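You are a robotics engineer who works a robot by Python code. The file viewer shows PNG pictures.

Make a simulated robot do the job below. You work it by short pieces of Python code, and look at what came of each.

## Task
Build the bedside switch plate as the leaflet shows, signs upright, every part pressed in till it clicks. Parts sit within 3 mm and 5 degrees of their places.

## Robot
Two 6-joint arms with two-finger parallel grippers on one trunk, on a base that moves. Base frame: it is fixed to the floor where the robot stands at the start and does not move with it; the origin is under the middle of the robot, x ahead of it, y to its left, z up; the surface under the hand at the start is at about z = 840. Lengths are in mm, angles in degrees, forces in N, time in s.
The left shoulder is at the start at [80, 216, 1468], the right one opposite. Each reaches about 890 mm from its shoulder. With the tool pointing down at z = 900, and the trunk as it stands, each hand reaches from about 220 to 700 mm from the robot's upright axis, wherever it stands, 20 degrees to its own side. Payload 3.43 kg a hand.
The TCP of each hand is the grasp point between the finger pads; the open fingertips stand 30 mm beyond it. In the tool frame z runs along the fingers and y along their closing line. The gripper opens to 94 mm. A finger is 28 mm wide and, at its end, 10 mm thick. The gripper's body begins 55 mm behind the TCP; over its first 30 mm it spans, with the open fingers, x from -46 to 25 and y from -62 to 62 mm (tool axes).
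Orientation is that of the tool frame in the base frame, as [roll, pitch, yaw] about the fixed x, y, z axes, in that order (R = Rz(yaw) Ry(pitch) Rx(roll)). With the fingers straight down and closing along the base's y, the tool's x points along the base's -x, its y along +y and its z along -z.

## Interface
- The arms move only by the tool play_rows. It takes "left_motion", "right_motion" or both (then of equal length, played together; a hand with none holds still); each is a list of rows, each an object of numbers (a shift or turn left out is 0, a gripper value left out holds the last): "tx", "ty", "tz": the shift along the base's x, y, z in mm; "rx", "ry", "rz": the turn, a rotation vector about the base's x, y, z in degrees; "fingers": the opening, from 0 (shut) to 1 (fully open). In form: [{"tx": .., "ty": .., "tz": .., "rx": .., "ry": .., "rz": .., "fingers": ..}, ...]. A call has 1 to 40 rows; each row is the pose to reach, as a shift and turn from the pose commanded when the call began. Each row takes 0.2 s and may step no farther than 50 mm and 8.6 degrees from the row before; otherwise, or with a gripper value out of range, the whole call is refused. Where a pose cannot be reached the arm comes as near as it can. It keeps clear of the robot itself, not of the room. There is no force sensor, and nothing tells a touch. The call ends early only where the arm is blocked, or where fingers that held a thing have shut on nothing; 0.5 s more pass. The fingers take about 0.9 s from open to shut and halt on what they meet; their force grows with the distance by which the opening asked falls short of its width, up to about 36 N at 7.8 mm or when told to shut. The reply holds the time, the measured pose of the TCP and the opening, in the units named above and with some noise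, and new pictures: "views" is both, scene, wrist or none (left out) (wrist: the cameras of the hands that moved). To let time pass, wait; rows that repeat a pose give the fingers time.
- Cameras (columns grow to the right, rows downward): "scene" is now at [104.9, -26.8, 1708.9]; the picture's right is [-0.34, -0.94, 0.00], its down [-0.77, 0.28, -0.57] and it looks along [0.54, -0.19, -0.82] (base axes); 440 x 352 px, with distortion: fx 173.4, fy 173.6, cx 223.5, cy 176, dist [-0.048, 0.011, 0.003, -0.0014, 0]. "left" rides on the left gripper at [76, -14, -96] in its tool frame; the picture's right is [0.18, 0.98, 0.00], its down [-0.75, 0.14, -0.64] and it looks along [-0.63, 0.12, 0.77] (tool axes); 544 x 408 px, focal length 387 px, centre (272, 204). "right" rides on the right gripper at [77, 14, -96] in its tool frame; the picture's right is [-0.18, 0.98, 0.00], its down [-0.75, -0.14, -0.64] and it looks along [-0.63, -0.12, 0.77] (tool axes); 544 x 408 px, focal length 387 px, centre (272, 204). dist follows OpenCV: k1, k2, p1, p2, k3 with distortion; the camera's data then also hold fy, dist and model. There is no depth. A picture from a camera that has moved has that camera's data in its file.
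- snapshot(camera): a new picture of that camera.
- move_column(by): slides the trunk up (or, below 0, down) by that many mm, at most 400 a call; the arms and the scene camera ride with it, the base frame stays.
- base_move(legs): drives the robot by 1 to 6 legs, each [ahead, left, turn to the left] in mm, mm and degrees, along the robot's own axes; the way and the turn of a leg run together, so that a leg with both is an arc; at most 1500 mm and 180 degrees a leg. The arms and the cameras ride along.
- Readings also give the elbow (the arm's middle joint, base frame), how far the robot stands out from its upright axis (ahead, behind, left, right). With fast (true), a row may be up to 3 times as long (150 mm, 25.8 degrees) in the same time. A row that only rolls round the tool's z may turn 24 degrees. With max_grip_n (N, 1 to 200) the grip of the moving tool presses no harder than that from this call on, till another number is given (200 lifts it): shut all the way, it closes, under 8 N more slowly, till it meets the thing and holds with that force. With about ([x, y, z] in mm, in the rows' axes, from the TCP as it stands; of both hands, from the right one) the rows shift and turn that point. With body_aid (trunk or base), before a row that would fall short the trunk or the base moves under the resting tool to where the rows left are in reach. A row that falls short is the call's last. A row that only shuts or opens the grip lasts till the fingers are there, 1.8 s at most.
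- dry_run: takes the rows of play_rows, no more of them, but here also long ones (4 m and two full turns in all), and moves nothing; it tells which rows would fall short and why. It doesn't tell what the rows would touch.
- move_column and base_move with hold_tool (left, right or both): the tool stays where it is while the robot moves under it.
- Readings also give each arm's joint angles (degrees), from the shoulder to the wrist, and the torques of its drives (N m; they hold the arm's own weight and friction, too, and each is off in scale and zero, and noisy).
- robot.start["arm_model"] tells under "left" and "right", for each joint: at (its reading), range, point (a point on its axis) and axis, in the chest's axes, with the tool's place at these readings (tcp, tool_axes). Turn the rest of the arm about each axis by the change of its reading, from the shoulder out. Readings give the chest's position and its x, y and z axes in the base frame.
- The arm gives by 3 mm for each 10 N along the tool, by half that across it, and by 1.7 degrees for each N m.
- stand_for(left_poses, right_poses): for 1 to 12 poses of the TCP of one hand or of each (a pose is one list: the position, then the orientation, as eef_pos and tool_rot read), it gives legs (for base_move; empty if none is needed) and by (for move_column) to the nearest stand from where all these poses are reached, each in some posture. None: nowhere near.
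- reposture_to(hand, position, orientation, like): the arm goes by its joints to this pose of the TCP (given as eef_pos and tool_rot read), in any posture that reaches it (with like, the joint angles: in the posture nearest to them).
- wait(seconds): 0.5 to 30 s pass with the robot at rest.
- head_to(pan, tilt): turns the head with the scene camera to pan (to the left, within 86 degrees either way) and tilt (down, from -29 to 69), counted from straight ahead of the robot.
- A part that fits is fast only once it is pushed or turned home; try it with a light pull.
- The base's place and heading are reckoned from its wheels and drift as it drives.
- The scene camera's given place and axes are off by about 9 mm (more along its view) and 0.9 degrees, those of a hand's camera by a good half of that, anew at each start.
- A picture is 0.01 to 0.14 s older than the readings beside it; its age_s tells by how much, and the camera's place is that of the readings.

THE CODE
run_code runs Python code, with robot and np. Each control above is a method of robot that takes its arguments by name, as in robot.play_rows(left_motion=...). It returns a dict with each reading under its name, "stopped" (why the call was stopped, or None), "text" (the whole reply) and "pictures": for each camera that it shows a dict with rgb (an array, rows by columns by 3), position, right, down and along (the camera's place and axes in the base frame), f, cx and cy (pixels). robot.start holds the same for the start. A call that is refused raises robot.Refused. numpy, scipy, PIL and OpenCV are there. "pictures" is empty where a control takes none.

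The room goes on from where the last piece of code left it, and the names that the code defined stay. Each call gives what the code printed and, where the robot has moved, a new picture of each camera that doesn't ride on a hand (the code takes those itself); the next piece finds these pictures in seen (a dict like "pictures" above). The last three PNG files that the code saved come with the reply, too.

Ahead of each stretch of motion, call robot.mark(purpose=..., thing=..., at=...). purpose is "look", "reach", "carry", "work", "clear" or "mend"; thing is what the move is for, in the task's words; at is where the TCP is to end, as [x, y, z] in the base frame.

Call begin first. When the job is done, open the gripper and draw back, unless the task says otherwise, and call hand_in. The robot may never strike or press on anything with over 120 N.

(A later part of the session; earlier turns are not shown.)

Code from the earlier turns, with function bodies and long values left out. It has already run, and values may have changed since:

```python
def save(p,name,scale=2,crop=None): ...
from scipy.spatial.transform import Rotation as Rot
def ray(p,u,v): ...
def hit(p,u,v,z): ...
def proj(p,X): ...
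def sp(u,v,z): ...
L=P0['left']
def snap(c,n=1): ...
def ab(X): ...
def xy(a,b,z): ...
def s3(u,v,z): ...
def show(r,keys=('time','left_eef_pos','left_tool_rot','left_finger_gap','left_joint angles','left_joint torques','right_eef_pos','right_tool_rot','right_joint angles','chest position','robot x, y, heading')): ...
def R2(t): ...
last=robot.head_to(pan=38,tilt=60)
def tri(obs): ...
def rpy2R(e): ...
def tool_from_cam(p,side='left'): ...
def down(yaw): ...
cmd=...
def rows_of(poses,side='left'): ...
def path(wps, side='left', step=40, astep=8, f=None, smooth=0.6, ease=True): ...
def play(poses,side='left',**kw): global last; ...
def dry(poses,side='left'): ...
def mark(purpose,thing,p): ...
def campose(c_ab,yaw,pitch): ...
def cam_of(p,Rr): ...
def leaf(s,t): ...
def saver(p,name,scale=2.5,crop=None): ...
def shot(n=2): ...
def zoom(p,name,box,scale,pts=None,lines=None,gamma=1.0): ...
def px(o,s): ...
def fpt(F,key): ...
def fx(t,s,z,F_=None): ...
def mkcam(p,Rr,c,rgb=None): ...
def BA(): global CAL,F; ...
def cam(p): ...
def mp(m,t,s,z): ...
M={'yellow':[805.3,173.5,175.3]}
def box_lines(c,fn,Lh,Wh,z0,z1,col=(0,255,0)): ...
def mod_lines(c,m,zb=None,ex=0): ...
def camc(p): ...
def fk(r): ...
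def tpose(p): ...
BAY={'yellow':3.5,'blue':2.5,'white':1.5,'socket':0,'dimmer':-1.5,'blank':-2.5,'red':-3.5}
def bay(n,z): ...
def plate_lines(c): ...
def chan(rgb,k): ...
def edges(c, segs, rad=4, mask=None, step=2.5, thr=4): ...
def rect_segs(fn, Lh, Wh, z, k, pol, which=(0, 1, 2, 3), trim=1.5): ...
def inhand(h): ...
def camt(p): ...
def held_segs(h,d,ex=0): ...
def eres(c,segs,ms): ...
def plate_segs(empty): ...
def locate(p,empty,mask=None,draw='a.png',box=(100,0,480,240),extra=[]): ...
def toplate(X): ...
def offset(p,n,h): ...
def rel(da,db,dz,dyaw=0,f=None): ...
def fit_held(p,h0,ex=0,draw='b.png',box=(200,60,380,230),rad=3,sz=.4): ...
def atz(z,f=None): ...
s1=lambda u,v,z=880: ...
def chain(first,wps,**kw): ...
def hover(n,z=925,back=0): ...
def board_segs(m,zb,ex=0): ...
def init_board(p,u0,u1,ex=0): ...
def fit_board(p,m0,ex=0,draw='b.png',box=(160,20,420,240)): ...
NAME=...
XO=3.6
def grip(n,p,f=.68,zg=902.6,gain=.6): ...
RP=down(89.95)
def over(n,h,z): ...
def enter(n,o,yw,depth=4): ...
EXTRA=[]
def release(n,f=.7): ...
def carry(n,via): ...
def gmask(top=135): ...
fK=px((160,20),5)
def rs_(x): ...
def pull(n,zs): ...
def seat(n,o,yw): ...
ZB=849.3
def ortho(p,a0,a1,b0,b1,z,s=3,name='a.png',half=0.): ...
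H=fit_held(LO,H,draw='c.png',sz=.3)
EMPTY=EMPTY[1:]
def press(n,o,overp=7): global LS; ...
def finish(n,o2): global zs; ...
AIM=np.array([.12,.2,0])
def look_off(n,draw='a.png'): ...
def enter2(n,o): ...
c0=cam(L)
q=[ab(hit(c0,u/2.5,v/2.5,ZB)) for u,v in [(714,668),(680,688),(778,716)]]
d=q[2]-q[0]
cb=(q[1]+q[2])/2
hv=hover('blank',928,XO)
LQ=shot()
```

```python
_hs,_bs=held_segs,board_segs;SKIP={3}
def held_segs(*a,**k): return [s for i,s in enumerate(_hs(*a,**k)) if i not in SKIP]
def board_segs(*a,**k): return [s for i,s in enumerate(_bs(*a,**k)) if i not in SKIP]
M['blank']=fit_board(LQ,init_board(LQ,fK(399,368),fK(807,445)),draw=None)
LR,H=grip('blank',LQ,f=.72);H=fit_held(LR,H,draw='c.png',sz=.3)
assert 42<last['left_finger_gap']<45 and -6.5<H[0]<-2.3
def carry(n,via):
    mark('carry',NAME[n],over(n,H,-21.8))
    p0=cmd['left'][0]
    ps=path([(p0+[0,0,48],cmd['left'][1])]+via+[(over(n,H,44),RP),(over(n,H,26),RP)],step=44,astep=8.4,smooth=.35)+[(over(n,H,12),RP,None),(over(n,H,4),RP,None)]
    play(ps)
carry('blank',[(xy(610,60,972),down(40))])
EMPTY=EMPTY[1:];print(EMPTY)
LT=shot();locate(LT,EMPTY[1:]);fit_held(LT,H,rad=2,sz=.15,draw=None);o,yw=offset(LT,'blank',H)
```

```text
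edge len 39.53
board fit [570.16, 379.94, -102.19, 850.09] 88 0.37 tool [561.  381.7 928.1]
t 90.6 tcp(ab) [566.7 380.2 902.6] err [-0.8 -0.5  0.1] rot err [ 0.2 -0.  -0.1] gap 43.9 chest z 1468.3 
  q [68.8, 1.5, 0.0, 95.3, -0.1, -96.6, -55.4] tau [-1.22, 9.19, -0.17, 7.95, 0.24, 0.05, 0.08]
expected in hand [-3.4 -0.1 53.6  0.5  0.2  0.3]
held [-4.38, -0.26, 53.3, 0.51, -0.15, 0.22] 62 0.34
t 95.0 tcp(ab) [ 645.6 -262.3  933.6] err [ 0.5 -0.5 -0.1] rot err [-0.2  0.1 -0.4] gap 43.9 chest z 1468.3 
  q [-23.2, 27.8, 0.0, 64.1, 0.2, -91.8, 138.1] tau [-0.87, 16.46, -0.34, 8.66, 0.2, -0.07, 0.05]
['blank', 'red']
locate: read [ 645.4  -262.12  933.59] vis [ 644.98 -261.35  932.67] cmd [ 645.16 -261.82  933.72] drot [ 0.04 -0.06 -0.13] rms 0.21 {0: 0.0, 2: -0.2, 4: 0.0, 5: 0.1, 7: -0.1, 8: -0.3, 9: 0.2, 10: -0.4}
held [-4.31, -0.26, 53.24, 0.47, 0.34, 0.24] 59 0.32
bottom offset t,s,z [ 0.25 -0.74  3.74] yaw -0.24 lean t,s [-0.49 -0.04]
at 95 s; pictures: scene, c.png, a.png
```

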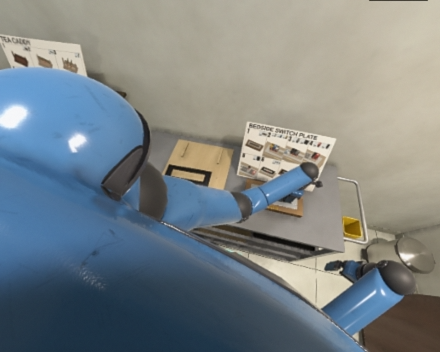

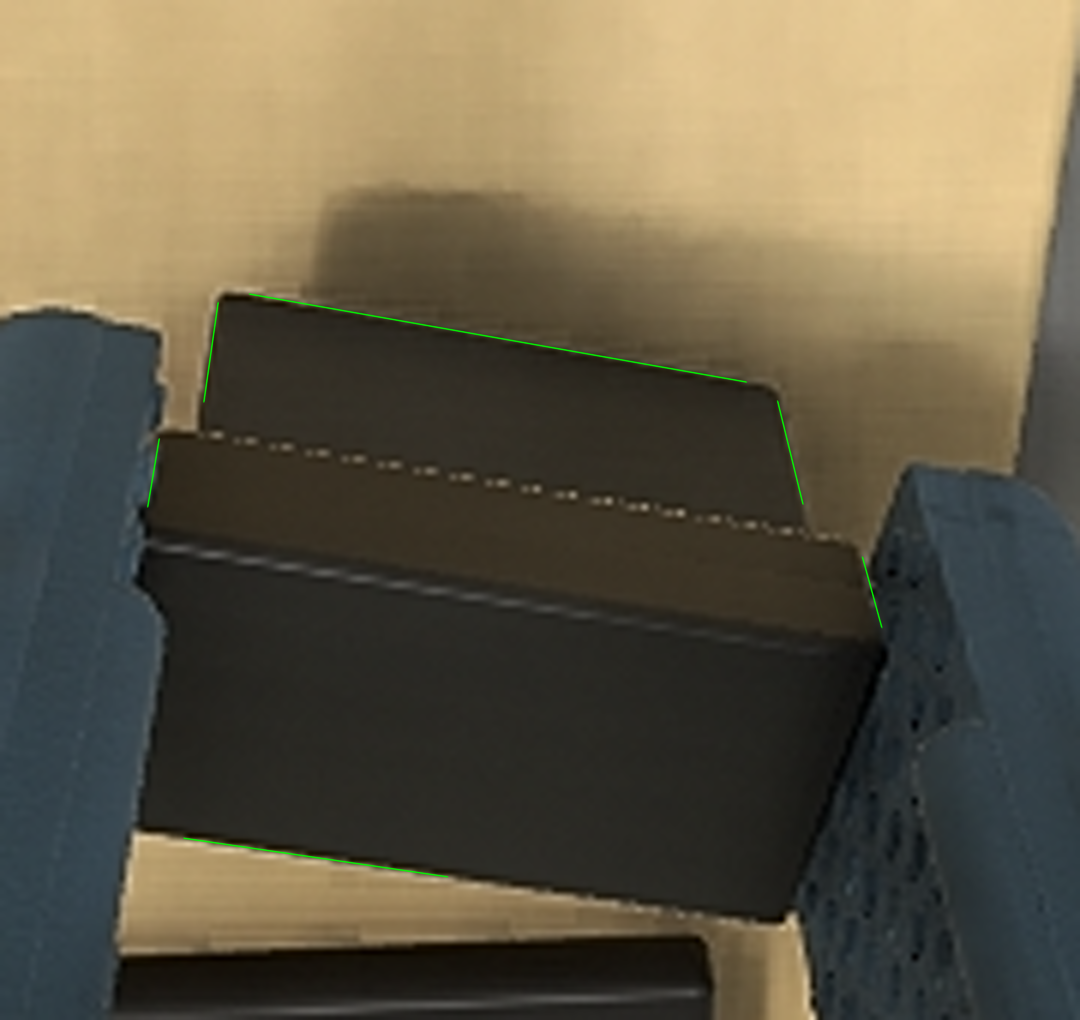

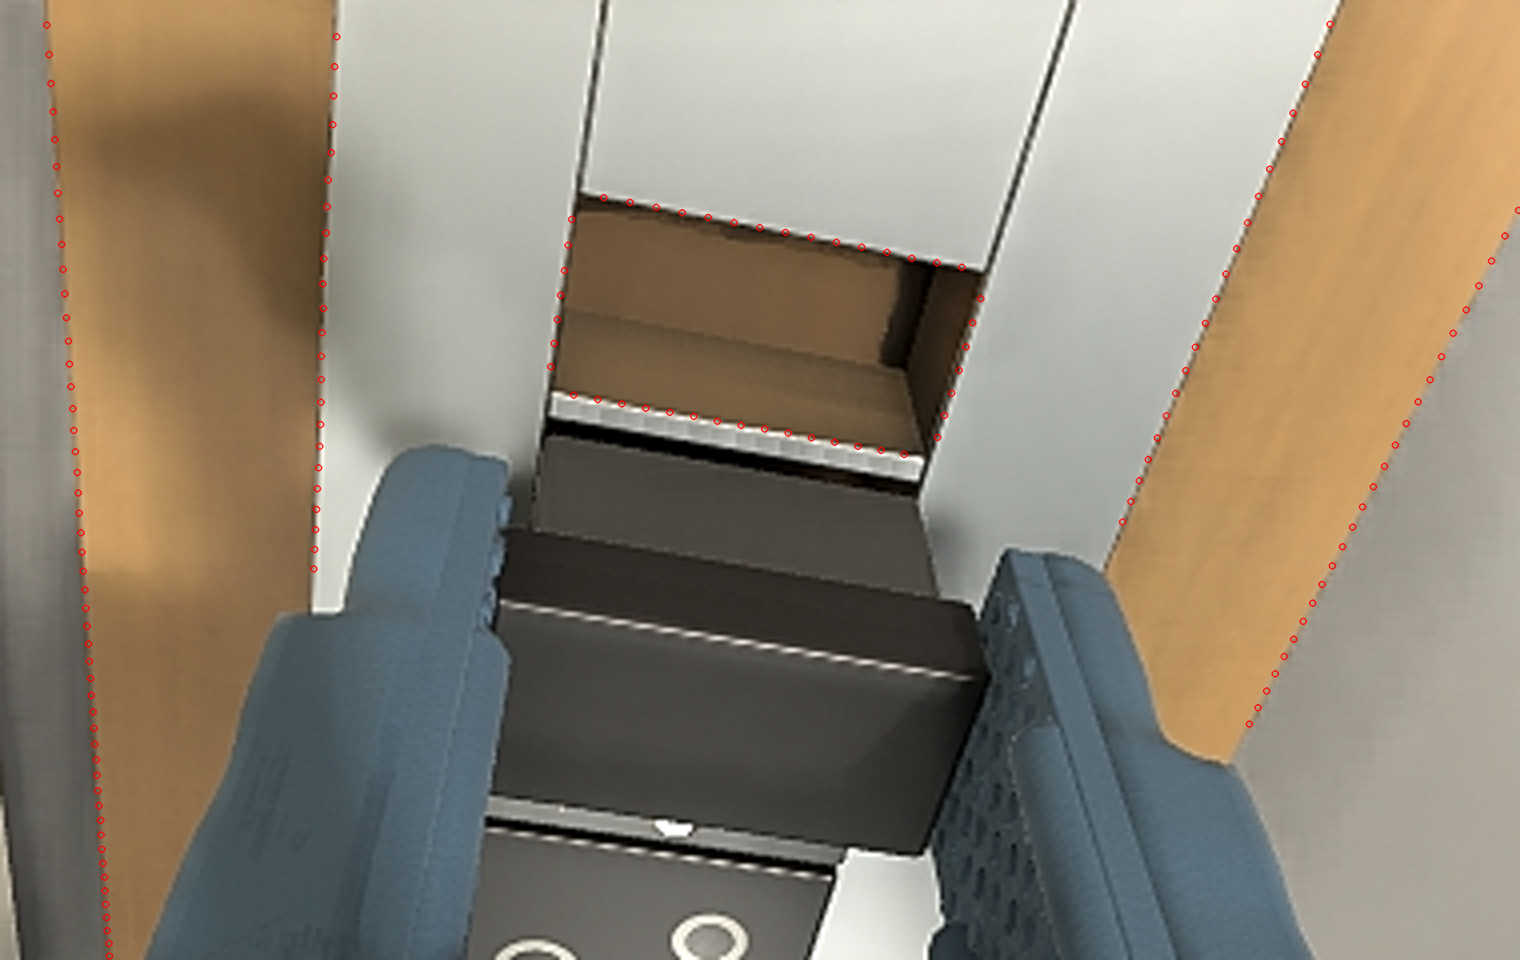

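```python
enter2('blank',o-AIM)
```

```text
t 95.5 tcp(ab) [ 645.1 -261.2  931. ] err [ 0.1 -0.2 -0.1] rot err [-0.2  0.1 -0.4] gap 43.9 chest z 1468.3 
  q [-23.1, 27.7, 0.0, 63.8, 0.2, -91.4, 138.0] tau [-0.6, 16.51, -0.18, 8.17, 0.23, 0.05, 0.07]
locate: read [ 645.41 -260.66  931.12] vis [ 644.9  -260.27  930.6 ] cmd [ 645.05 -261.07  931.08] drot [ 0.01 -0.08 -0.14] rms 0.21 {0: 0.1, 2: -0.2, 4: 0.0, 5: 0.1, 7: -0.1, 8: -0.3, 9: 0.1, 10: -0.4}
bottom offset t,s,z [0.18 0.33 1.67] yaw -0.25 lean t,s [-0.51 -0.02]
t 96.2 tcp(ab) [ 645.4 -260.5  925.6] err [0.4 0.6 0.2] rot err [-0.2  0.  -0. ] gap 43.9 chest z 1468.3 
  q [-23.1, 27.7, 0.0, 62.9, 0.2, -90.5, 138.4] tau [-0.82, 16.84, -0.39, 7.72, 0.16, 0.0, 0.05]
locate: read [ 645.1  -260.51  925.86] vis [ 644.33 -259.97  925.19] cmd [ 645.01 -261.15  925.41] drot [ 0.03 -0.06 -0.43] rms 0.21 {0: 0.1, 2: -0.2, 4: -0.0, 5: 0.1, 7: -0.2, 8: -0.3, 9: 0.3, 10: -0.4}
bottom offset t,s,z [-0.38  0.64 -3.74] yaw -0.24 lean t,s [-0.54 -0.04]
t 97.3 tcp(ab) [ 645.8 -260.3  906.9] err [0.8 0.8 6.5] rot err [-0.1  0.   0. ] gap 43.9 chest z 1468.0 
  q [-23.1, 28.7, 0.0, 57.7, 0.1, -86.4, 138.4] tau [-0.9, 11.35, -0.26, 3.86, 0.42, 0.41, 0.06]
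locate: read [ 645.89 -260.92  906.92] vis [ 644.51 -260.35  907.36] cmd [ 645.01 -261.15  900.35] drot [ 0.02 -0.3  -0.04] rms 0.25 {0: 0.3, 1: -0.3, 2: -0.1, 4: -0.0, 5: 0.1, 7: -0.3, 8: -0.2, 9: 0.5, 10: -0.4}
bottom offset t,s,z [  0.04   0.32 -21.57] yaw 0.21 lean t,s [-0.81 -0.09]
t 97.9 tcp(ab) [ 645.9 -260.3  906.9] err [ 0.9  0.8 -3.7] rot err [-0.2  0.   0. ] gap 43.9 chest z 1467.9 
  q [-23.2, 28.0, 0.0, 59.3, 0.1, -87.1, 138.5] tau [-1.15, 17.37, -0.22, 8.72, 0.36, -0.45, 0.06]
locate: read [ 645.74 -260.61  907.59] vis [ 644.63 -260.38  907.  ] cmd [ 645.01 -261.15  910.56] drot [ 0.1  -0.14 -0.05] rms 0.25 {0: 0.3, 1: -0.2, 2: -0.1, 4: -0.0, 5: 0.1, 7: -0.3, 8: -0.2, 9: 0.6, 10: -0.4}
bottom offset t,s,z [ -0.     0.29 -21.92] yaw 0.2 lean t,s [-0.64 -0.1 ]
rise under pull -0.355683113199575
at 98 s; pictures: scene, a.png, b.png, c.png
```

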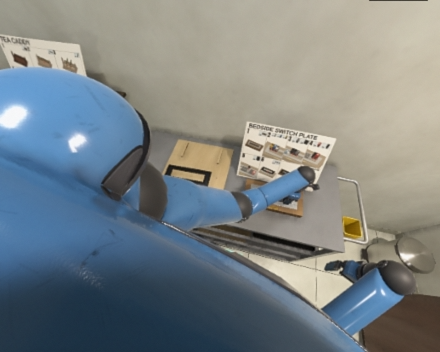

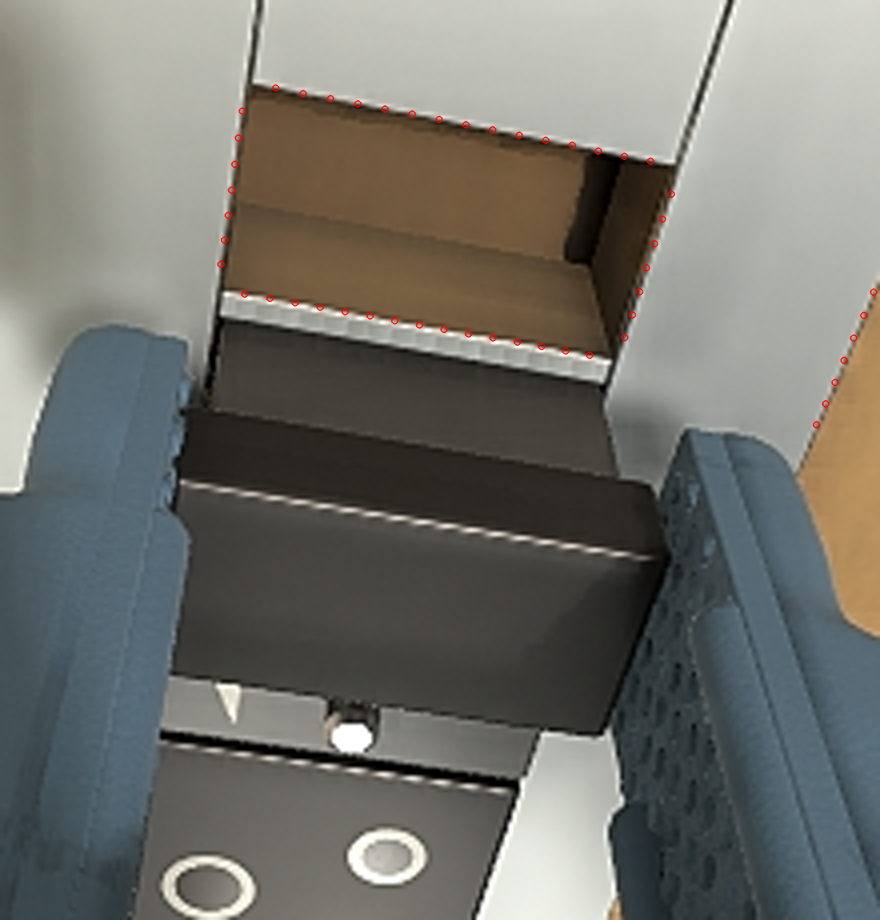

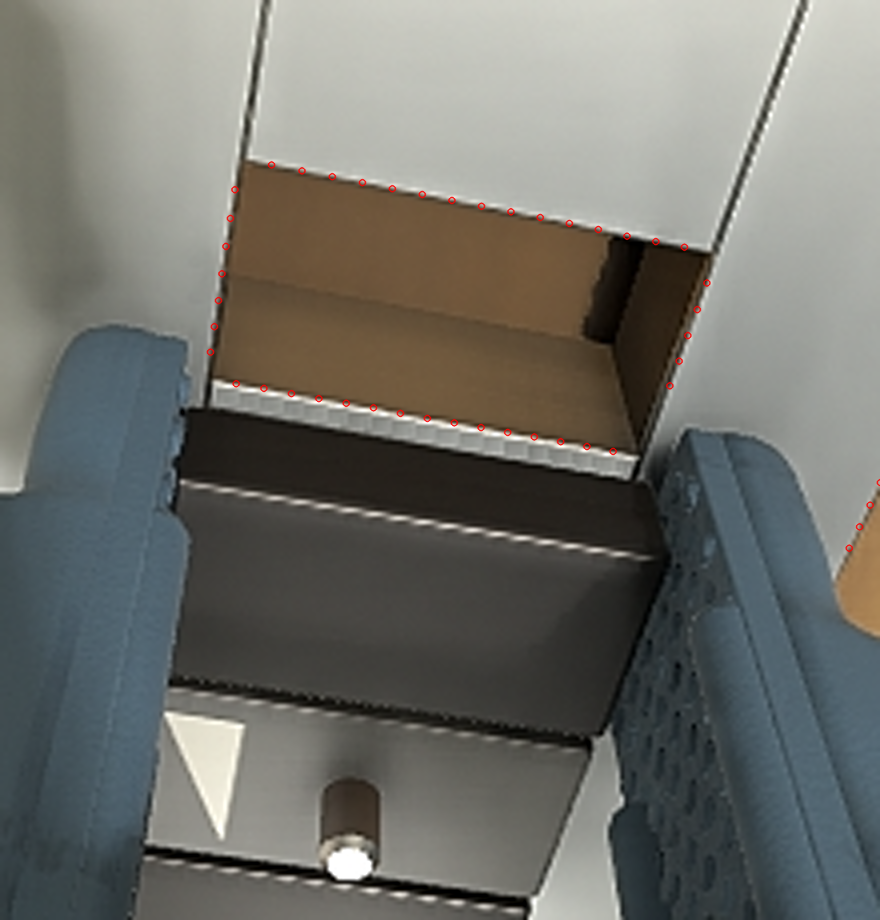

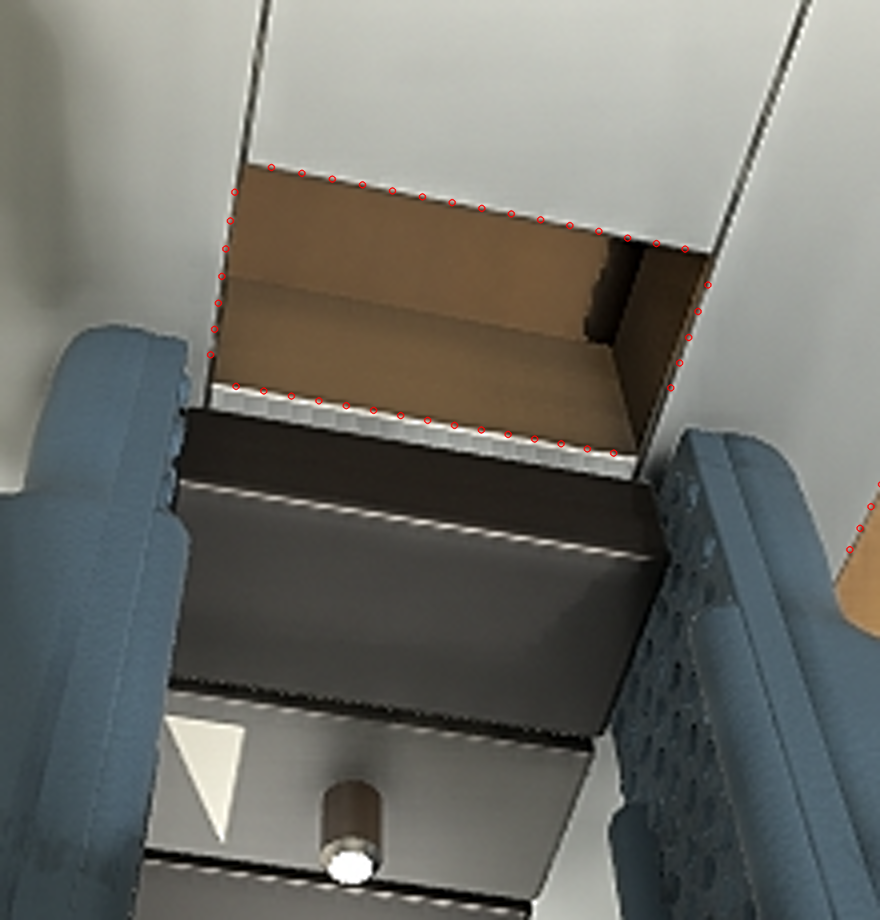

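```python
LBL=LS
release('blank',.72);SKIP=set()
M['red']=[576,156.4,116]
mark('reach','red switch',mp(M['red'],0,-XO,902))
hv=hover('red',928,XO)
ps=path([(atz(952)[0],down(88)),(xy(612,-50,965),down(-28)),(hv[0]+xy(2,-12,28),down(-143)),hv],f=.72,step=46,astep=8.5)
print(len(ps));dry(ps);play(ps)
LU=shot();zoom(LU,'a.png',(160,20,420,240),5)
```

```text
t 98.7 tcp(ab) [ 643.2 -258.7  908.3] err [-1.8  2.5  0.4] rot err [-0.2  0.   0. ] gap 67.8 chest z 1469.1 
  q [-23.2, 27.9, 0.0, 59.3, 0.2, -87.1, 138.5] tau [-1.09, 17.24, -0.23, 7.9, 0.19, -0.04, 0.1]
31
left hand would fall short: row 23, 24, 25, 26, 27, 28, 29, 30, 31 (row 23: joint 6 at its end (1 is at the shoulder); short by 3.0 mm and 110.0 degrees; another posture of the arm reaches the last pose; with body_aid the robot looks for a place from which the rows are in reach)
t 105.3 tcp(ab) [578.6 159.5 927.6] err [-0.7  1.5 -0.4] rot err [-0.3 -0.1 -0.1] gap 67.8 chest z 1469.0 
  q [31.6, -12.0, 0.0, 113.6, 0.3, -101.4, -160.3] tau [-1.1, 5.19, -0.25, 8.5, 0.16, 0.1, 0.07]
at 105 s; pictures: scene, a.png
```

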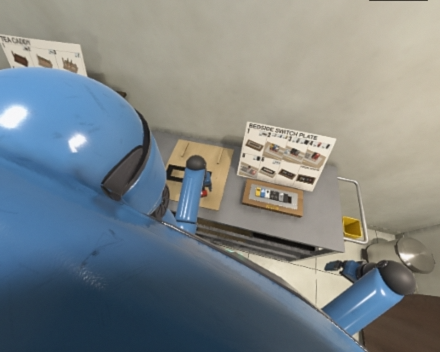

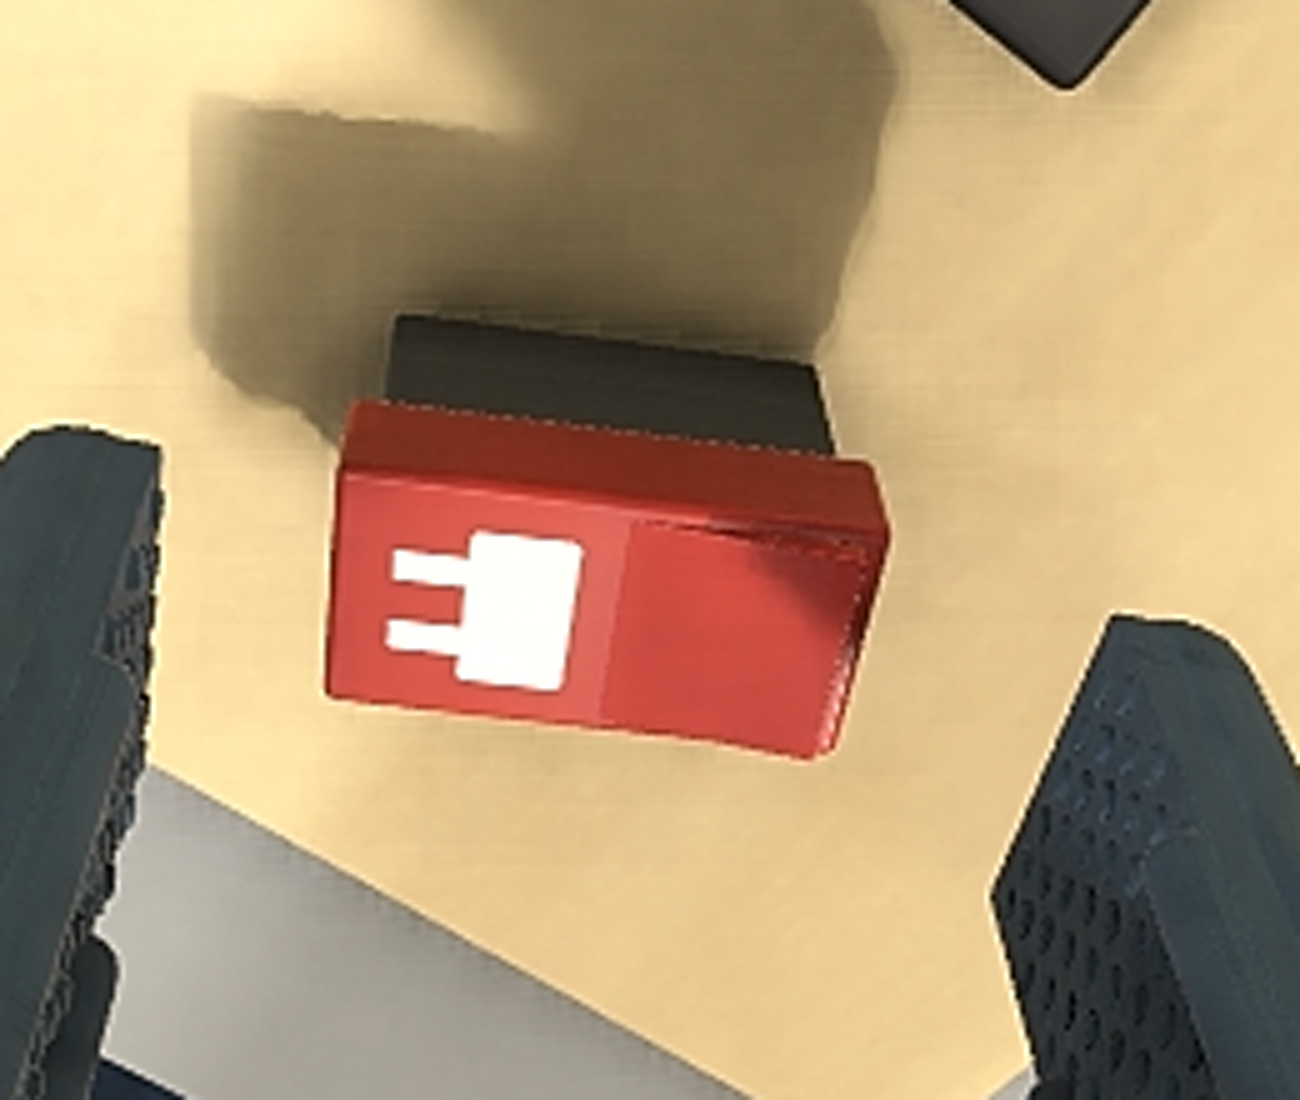

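```python
M['red']=fit_board(LU,init_board(LU,fK(395,313),fK(816,366)),draw=None)
LV,H=grip('red',LU,f=.72);H=fit_held(LV,H,draw='c.png',sz=.3)
assert 42<last['left_finger_gap']<45 and -6.5<H[0]<-2.3
carry('red',[(xy(612,-60,972),down(-30))])
EMPTY=EMPTY[1:];print(EMPTY)
EXTRA=rect_segs(lambda t,s,z:fx(t,s+BAY['red']*F['pitch'],z),F['h'],F['pitch']/2-F['dw'],F['z'],'B',-1,which=(1,))
LW=shot();locate(LW,[],extra=EXTRA);fit_held(LW,H,rad=2,sz=.15,draw=None);o,yw=offset(LW,'red',H)
```

```text
edge len 39.49
board fit [576.01, 157.96, 119.07, 850.15] 112 0.39 tool [578.6 159.1 928.6]
t 107.6 tcp(ab) [578.5 159.6 902.1] err [-1.   0.6 -0.1] rot err [-0.  -0.  -0.1] gap 43.8 chest z 1469.0 
  q [31.7, -12.1, 0.0, 108.8, 0.0, -96.7, -157.0] tau [-0.92, 5.21, -0.23, 8.15, 0.2, 0.03, 0.09]
expected in hand [-3.3  0.5 52.7  0.5  0.2  0.3]
held [-4.22, -0.21, 52.19, 0.44, -0.03, 0.3] 85 0.22
t 114.8 tcp(ab) [ 645.8 -285.4  932.4] err [ 0.8 -0.5 -0.2] rot err [-0.2  0.2 -0.3] gap 43.8 chest z 1467.9 
  q [-24.8, 31.6, 0.0, 57.6, 0.3, -89.1, 139.8] tau [-0.79, 17.71, -0.37, 8.45, 0.22, 0.02, 0.03]
['red']
locate: read [ 645.45 -285.4   932.67] vis [ 644.97 -284.09  931.53] cmd [ 645.01 -284.91  932.61] drot [-0.   -0.07 -0.07] rms 0.15 {0: 0.0, 1: 0.1, 2: -0.2, 4: -0.0, 5: 0.1, 7: -0.2}
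held [-4.01, -0.31, 52.07, 0.42, 0.53, 0.27] 85 0.33
bottom offset t,s,z [ 0.28 -0.43  3.71] yaw -0.15 lean t,s [-0.33  0.14]
at 115 s; pictures: scene, c.png, a.png
```

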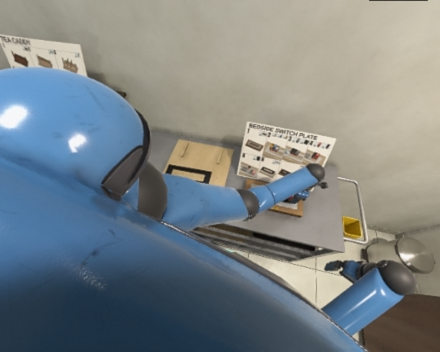

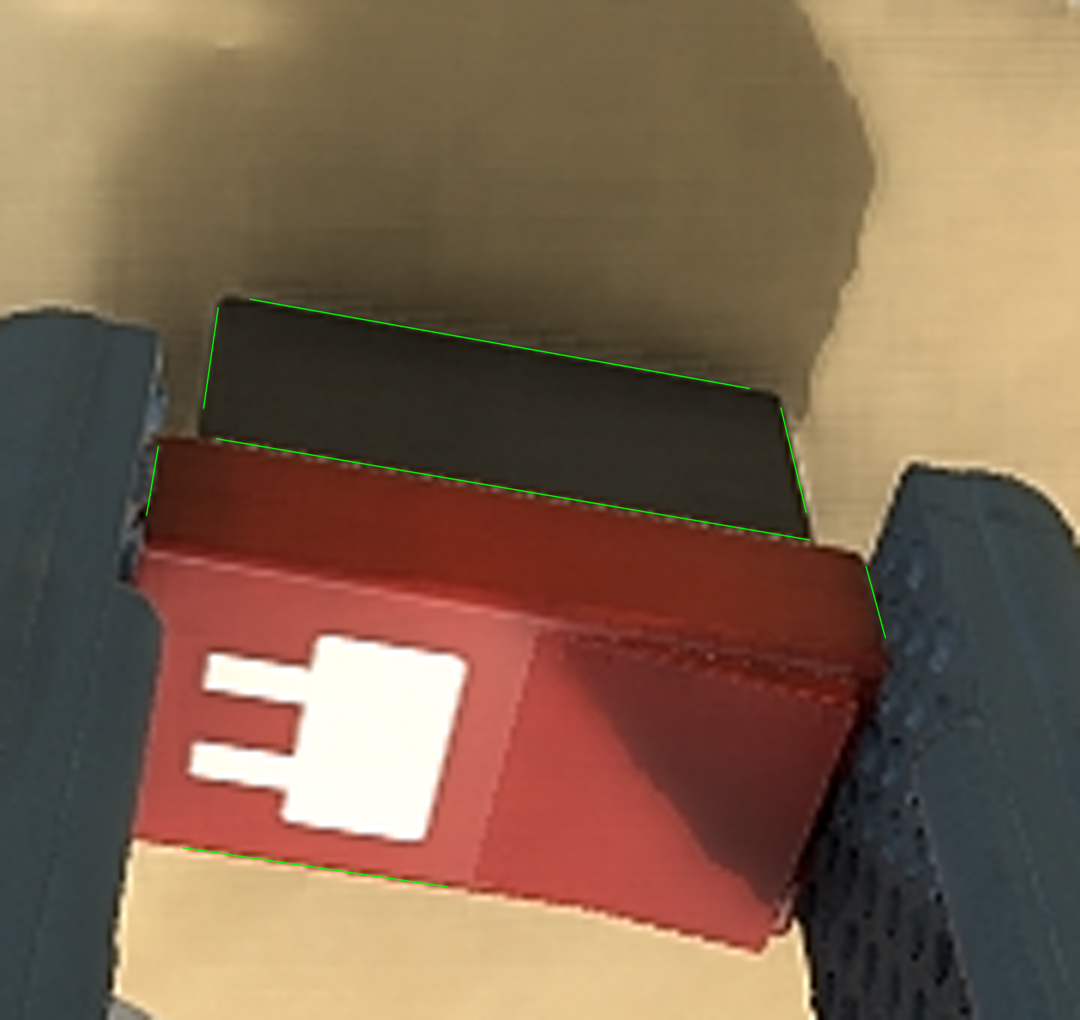

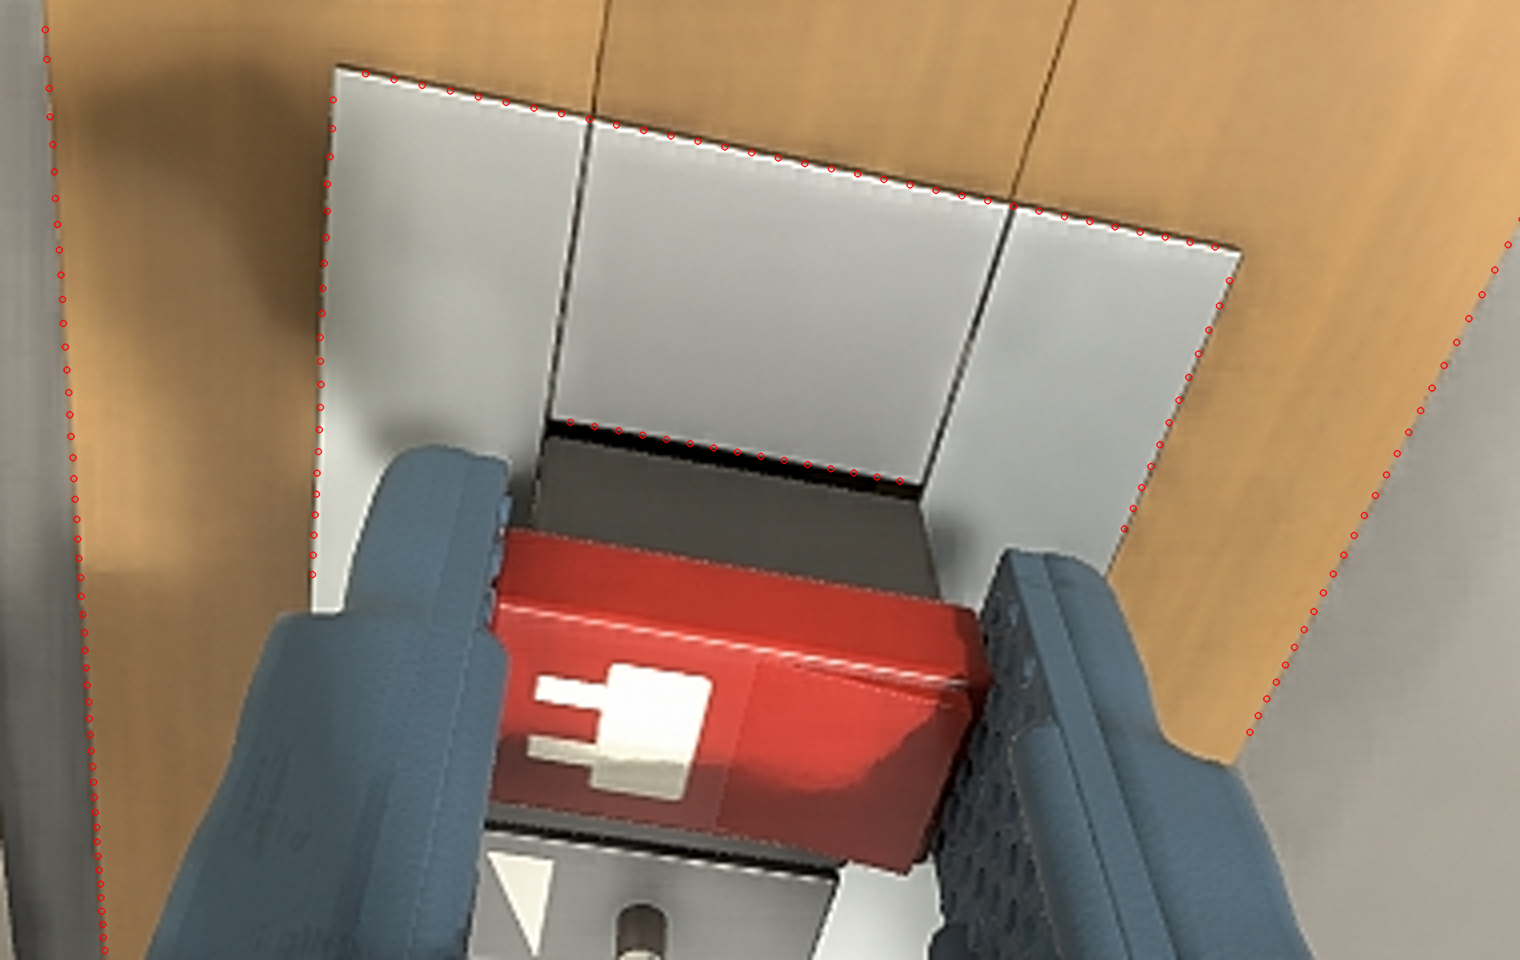

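```python
EXTRA=[]
enter2('red',o-AIM)
```

```text
t 115.2 tcp(ab) [ 645.6 -284.   929.1] err [ 0.7  0.4 -0.9] rot err [-0.2  0.2 -0.3] gap 43.8 chest z 1467.9 
  q [-24.7, 31.6, 0.0, 57.2, 0.3, -88.8, 139.8] tau [-0.98, 17.79, -0.21, 8.29, 0.22, 0.06, 0.09]
locate: read [ 645.22 -283.93  929.91] vis [ 645.06 -283.43  929.55] cmd [ 644.88 -284.4   930.  ] drot [ 0.01 -0.1  -0.1 ] rms 0.15 {0: 0.0, 1: 0.0, 2: -0.2, 4: -0.0, 5: 0.1}
bottom offset t,s,z [0.37 0.25 1.73] yaw -0.17 lean t,s [-0.34  0.11]
t 115.9 tcp(ab) [ 645.6 -285.2  923.8] err [ 0.8 -0.7 -0.5] rot err [-0.2  0.2 -0.3] gap 43.8 chest z 1467.9 
  q [-24.8, 31.7, 0.0, 56.0, 0.3, -87.7, 139.8] tau [-1.3, 17.55, -0.3, 8.55, 0.28, 0.11, 0.1]
locate: read [ 644.93 -284.76  924.46] vis [ 644.5  -283.5   924.15] cmd [ 644.73 -284.43  924.27] drot [ 0.05 -0.16 -0.08] rms 0.14 {0: 0.1, 1: 0.0, 2: -0.1, 4: -0.0, 5: 0.1}
bottom offset t,s,z [-0.12  0.21 -3.67] yaw -0.17 lean t,s [-0.4   0.07]
t 117.0 tcp(ab) [ 643.9 -285.   905.6] err [-0.8 -0.6  6.5] rot err [-0.  -0.2 -0. ] gap 43.8 chest z 1467.8 
  q [-24.9, 32.7, 0.0, 50.8, -0.1, -83.4, 140.0] tau [-2.71, 11.4, -0.32, 4.55, 0.87, 0.45, 0.1]
locate: read [ 644.65 -284.62  905.73] vis [ 644.2  -283.18  905.75] cmd [ 644.73 -284.43  899.14] drot [ 0.   -0.32 -0.15] rms 0.12 {0: 0.2, 1: 0.0, 2: -0.1, 4: -0.0, 5: 0.1}
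bottom offset t,s,z [  0.04   0.62 -22.05] yaw -0.13 lean t,s [-0.91 -0.03]
t 117.7 tcp(ab) [ 643.9 -285.   905.7] err [-0.8 -0.6 -3.3] rot err [-0.1 -0.1 -0. ] gap 43.8 chest z 1466.2 
  q [-24.9, 31.9, 0.0, 52.5, -0.1, -84.2, 140.0] tau [-1.42, 18.58, -0.31, 8.73, 0.43, -0.47, 0.1]
locate: read [ 644.79 -284.18  905.81] vis [ 644.29 -283.19  905.76] cmd [ 644.73 -284.43  908.95] drot [ 0.04 -0.25 -0.16] rms 0.11 {0: 0.2, 1: 0.0, 2: -0.1, 4: -0.0, 5: 0.0}
bottom offset t,s,z [  0.     0.61 -22.05] yaw -0.16 lean t,s [-0.78 -0.02]
rise under pull 0.001979599061087356
at 118 s; pictures: scene, a.png, b.png, c.png
```

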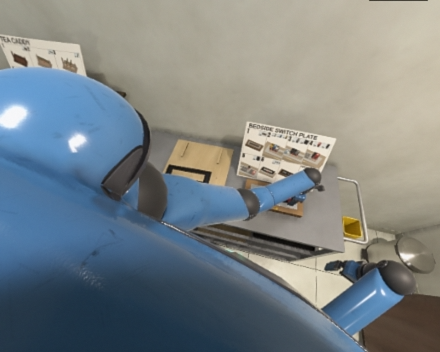

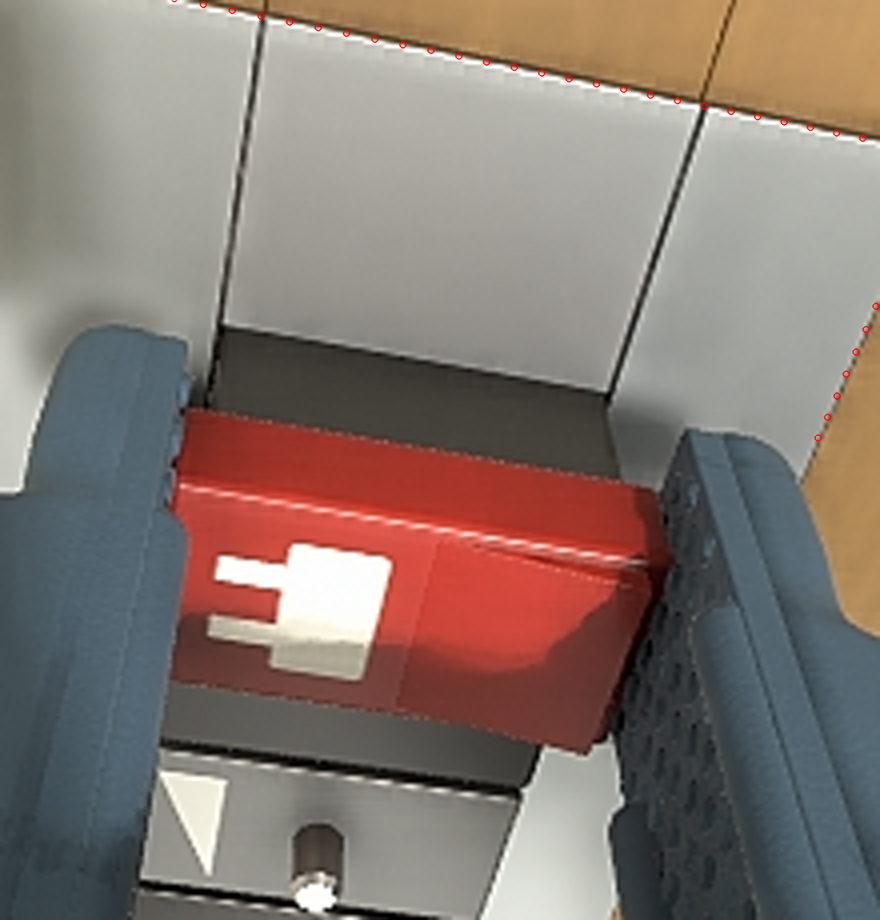

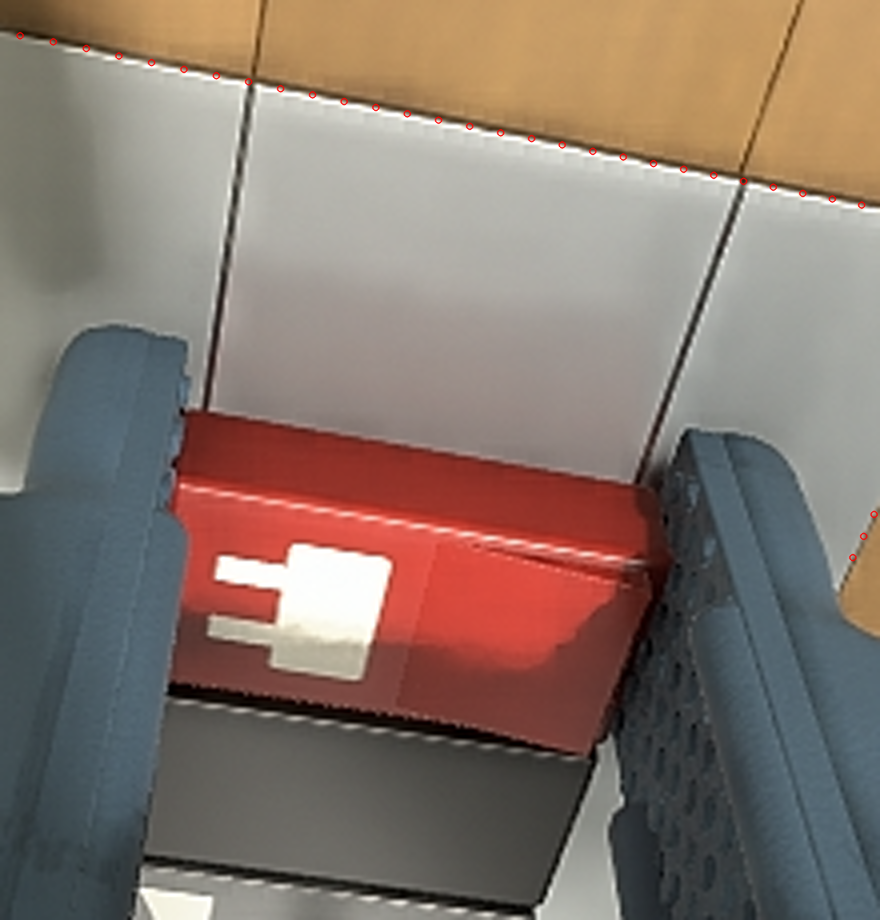

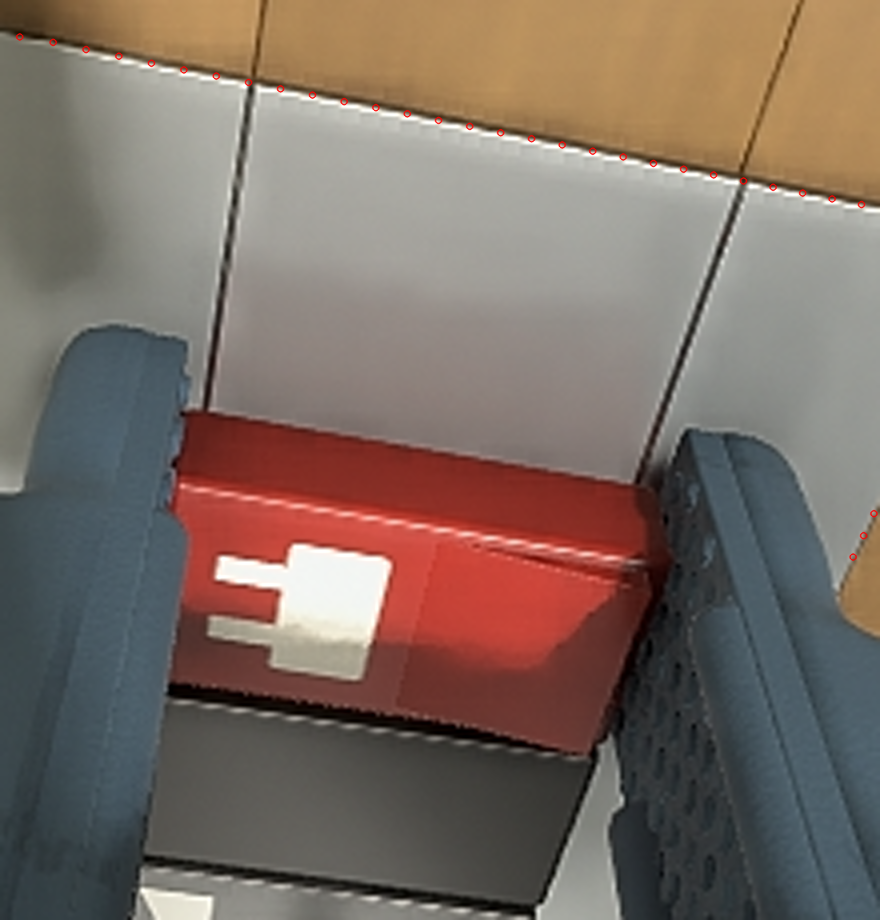

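```python
release('red',.62)
NAME['knob']='dimmer knob';KN=xy(538,251,0)
mark('reach','dimmer knob',KN+[0,0,883])
ps=path([(atz(955)[0],RP),(KN+xy(5,-25,955),RP),(KN+[0,0,908],RP)],f=.42,step=46)
ps[0]=(ps[0][0],ps[0][1],.62);ps[1]=(ps[1][0],ps[1][1],.62)
print(np.array([ab(p[0]) for p in ps[:4]]))
play(ps)
LX=shot();zoom(LX,'a.png',(200,50,380,200),8,gamma=.7)
```

```text
t 118.3 tcp(ab) [ 644.2 -284.2  905.9] err [-0.5  0.2 -0.4] rot err [-0.1 -0.1 -0.1] gap 57.7 chest z 1467.5 
  q [-24.9, 32.2, 0.0, 51.8, 0.0, -83.8, 140.0] tau [-0.97, 17.28, -0.2, 8.23, 0.25, -0.02, 0.09]
[[ 644.7 -284.4  928.5]
 [ 641.  -265.5  953.6]
 [ 632.5 -223.2  955. ]
 [ 623.8 -179.6  955. ]]
t 121.3 tcp(ab) [548.6 183.8 955.6] err [ 10.6 -67.2  47.6] rot err [-0.2 -0.1 -0.3] gap 39.9 chest z 1467.4 
  q [37.9, -15.5, 0.0, 121.5, 0.3, -106.0, 77.3] tau [-1.12, 4.45, -0.33, 7.99, 0.18, 0.07, 0.12]
at 121 s; pictures: scene, a.png
```

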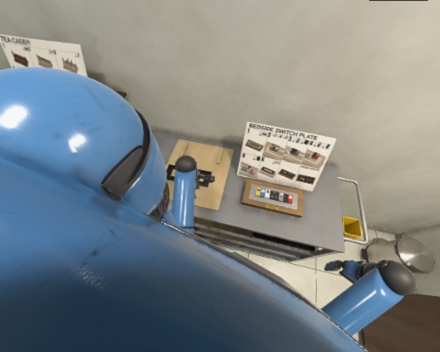

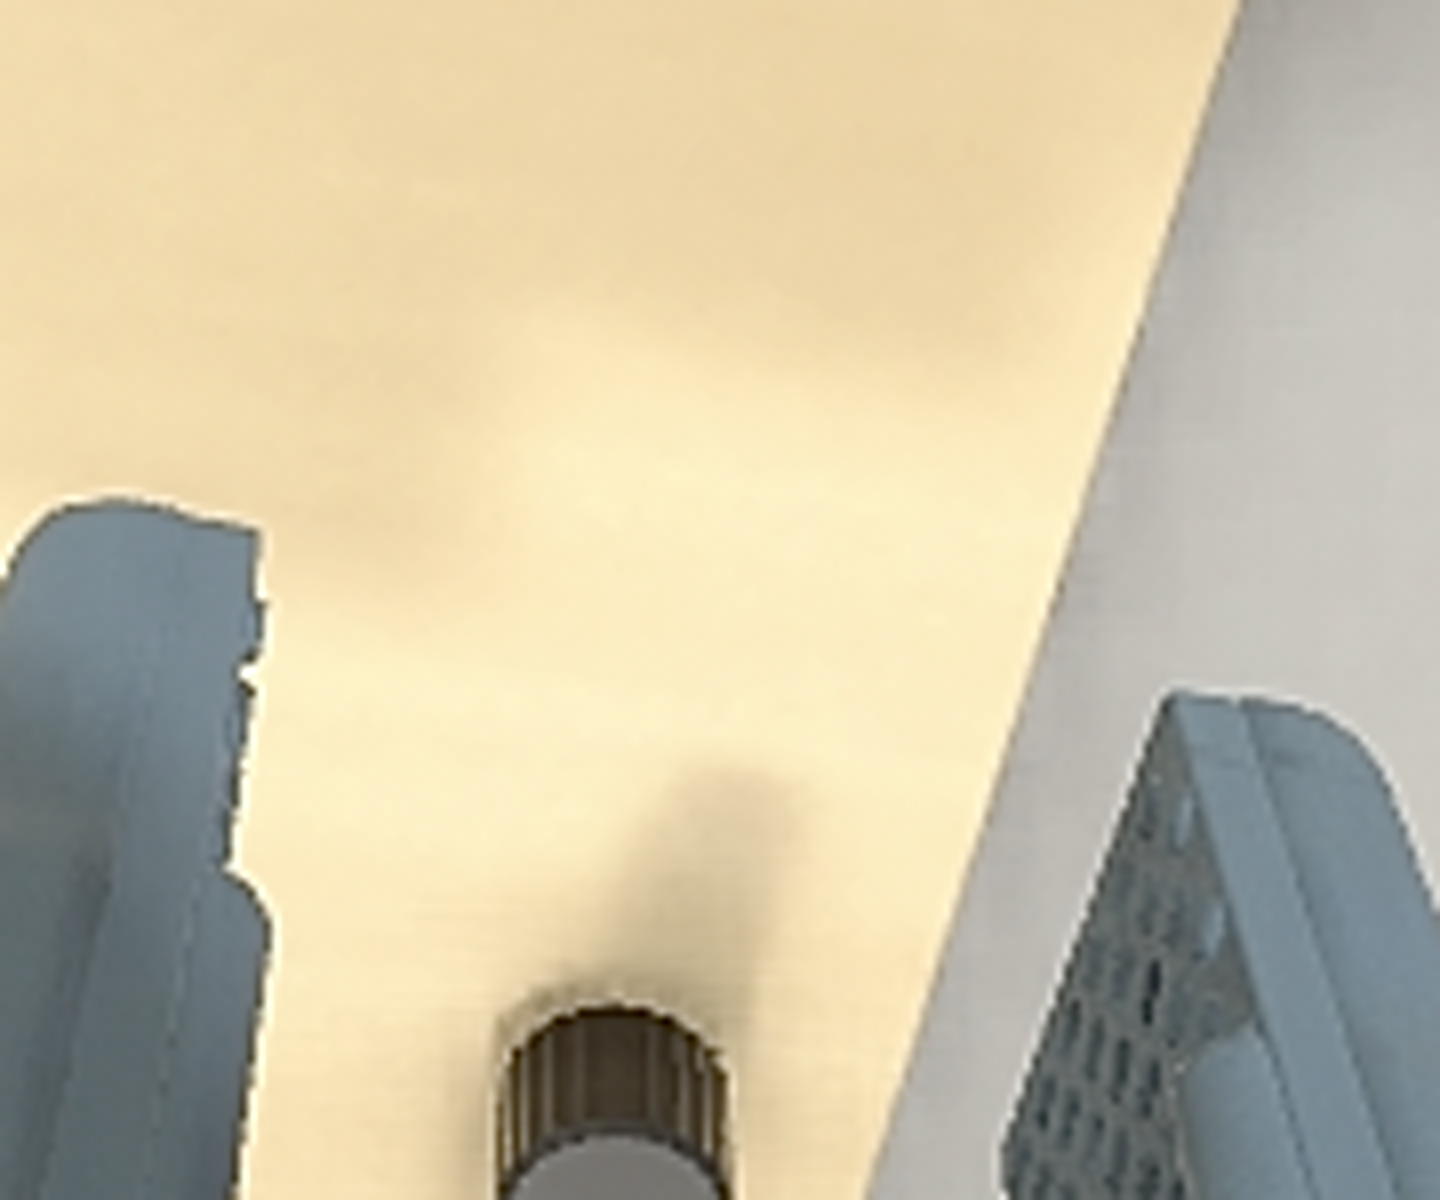

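```python
print(last['text'])
print(np.array([ab(p[0]) for p in ps]))
```

```text
time: 121.3
left_eef_pos: [574.3, -70.3, 955.6]
left_tool_rot: [-179.9, -0.2, -115.9]
left_finger_gap: 39.9
left_joint angles: [37.9, -15.5, 0.0, 121.5, 0.3, -106.0, 77.3]
left_joint torques: [-1.12, 4.45, -0.33, 7.99, 0.18, 0.07, 0.12]
left_elbow: [266.9, 1.9, 1108.0]
left hand out of reach, approached as far as the arm can: row 13 (row 13: the arm would meet the robot's body; short by 29.0 mm and 0.0 degrees)
right_eef_pos: [107.7, -548.1, 1000.8]
right_tool_rot: [-179.9, 0.0, 129.2]
right_finger_gap: 94.2
right_joint angles: [15.5, -8.6, 0.0, 123.6, -0.1, -115.0, -15.6]
right_joint torques: [0.13, 6.19, 0.01, 5.7, -0.09, -0.07, -0.02]
right_elbow: [-14.9, -271.1, 1106.6]
left joints allow a turn about the tool's z of: [250.0, -90.0]
trunk travel left (down, up): [-800.0, 40.0]
robot x, y, heading: [108.7, -85.7, -50.6]
stands out: [404.0, 364.0, 425.0, 354.0]
chest position: [109.2, -88.2, 1467.4]
chest axes: [[0.632, -0.775, -0.0002], [0.775, 0.632, -0.0001], [0.0002, -0.0001, 1.0]]
head pan, tilt: [38.0, 59.9]
[[ 644.7 -284.4  928.5]
 [ 641.  -265.5  953.6]
 [ 632.5 -223.2  955. ]
 [ 623.8 -179.6  955. ]
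 [ 615.1 -136.   955. ]
 [ 606.4  -92.3  955. ]
 [ 597.8  -48.7  955. ]
 [ 589.1   -5.1  955. ]
 [ 580.4   38.5  955. ]
 [ 571.7   82.1  955. ]
 [ 563.   125.8  955. ]
 [ 554.3  169.4  955. ]
 [ 545.8  211.7  952.8]
 [ 540.1  240.6  927.5]
 [ 538.   251.   908. ]]
at 121 s; pictures: none, as the robot has not moved
```

```python
pa,pb=ps[11][0],ps[12][0];est=pb+(pa-pb)/np.linalg.norm(pa-pb)*29;print(ab(est))
cmd['left']=[(est+np.array(last['left_eef_pos']))/2,RP];LX['cmd']=(cmd['left'][0].copy(),RP)
_play=play
def play(poses,**kw):
    r=_play(poses,**kw)
    if 'out of reach' in r['text'] or r['stopped']:
        cmd['left']=[np.array(r['left_eef_pos']),rpy2R(r['left_tool_rot'])];raise RuntimeError(r['text'])
    return r
zoom(LX,'a.png',(240,160,320,230),12,gamma=.7)
cX=cam(LX);fX=px((200,50),8)
nb=ab(hit(cX,*fX(612,1003),ZB));dia=np.linalg.norm(hit(cX,*fX(494,1100),ZB)-hit(cX,*fX(728,1090),ZB));print(nb,dia)
dd=nb[:2]-ab(cX['position'])[:2];kc=nb[:2]+dd/np.linalg.norm(dd)*dia/2;print(kc);KN=xy(*kc,0)
dry([(xy(560,215,915),RP,None),(KN+xy(15,0,905),RP,None),(KN+[0,0,900],RP,None),(KN+[0,0,883],RP,None)])
for yaw in (90,60,28):
  for tilt in (4,8,12):
    Rk=down(yaw)*Rot.from_euler('y',tilt,degrees=True)
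    print(yaw,tilt,ab(Rk.apply([0,0,-205])),end=' ')
    dry([(xy(565,215,935),Rk,None),(KN+[0,0,905],Rk,None),(KN+[0,0,883],Rk,None)])
```

```text
[551.5 183.3 954.3]
[539.2 244.9 849.3] 18.930214275768495
[537.4 254.2]
left hand would fall short: row 3, 4 (row 3: the arm would meet the robot's body; short by 7.0 mm and 0.0 degrees; the last pose is in reach with the trunk moved by -100.0 mm; with body_aid the robot looks for a place from which the rows are in reach)
90 4 [  0.   14.3 204.5] every row is in reach
90 8 [  0.   28.5 203. ] every row is in reach
90 12 [  0.   42.6 200.5] every row is in reach
60 4 [  7.2  12.4 204.5] every row is in reach
60 8 [ 14.3  24.7 203. ] every row is in reach
60 12 [ 21.3  36.9 200.5] every row is in reach
28 4 [ 12.6   6.7 204.5] every row is in reach
28 8 [ 25.2  13.4 203. ] every row is in reach
28 12 [ 37.6  20.  200.5] every row is in reach
at 121 s; pictures: scene, a.png
```

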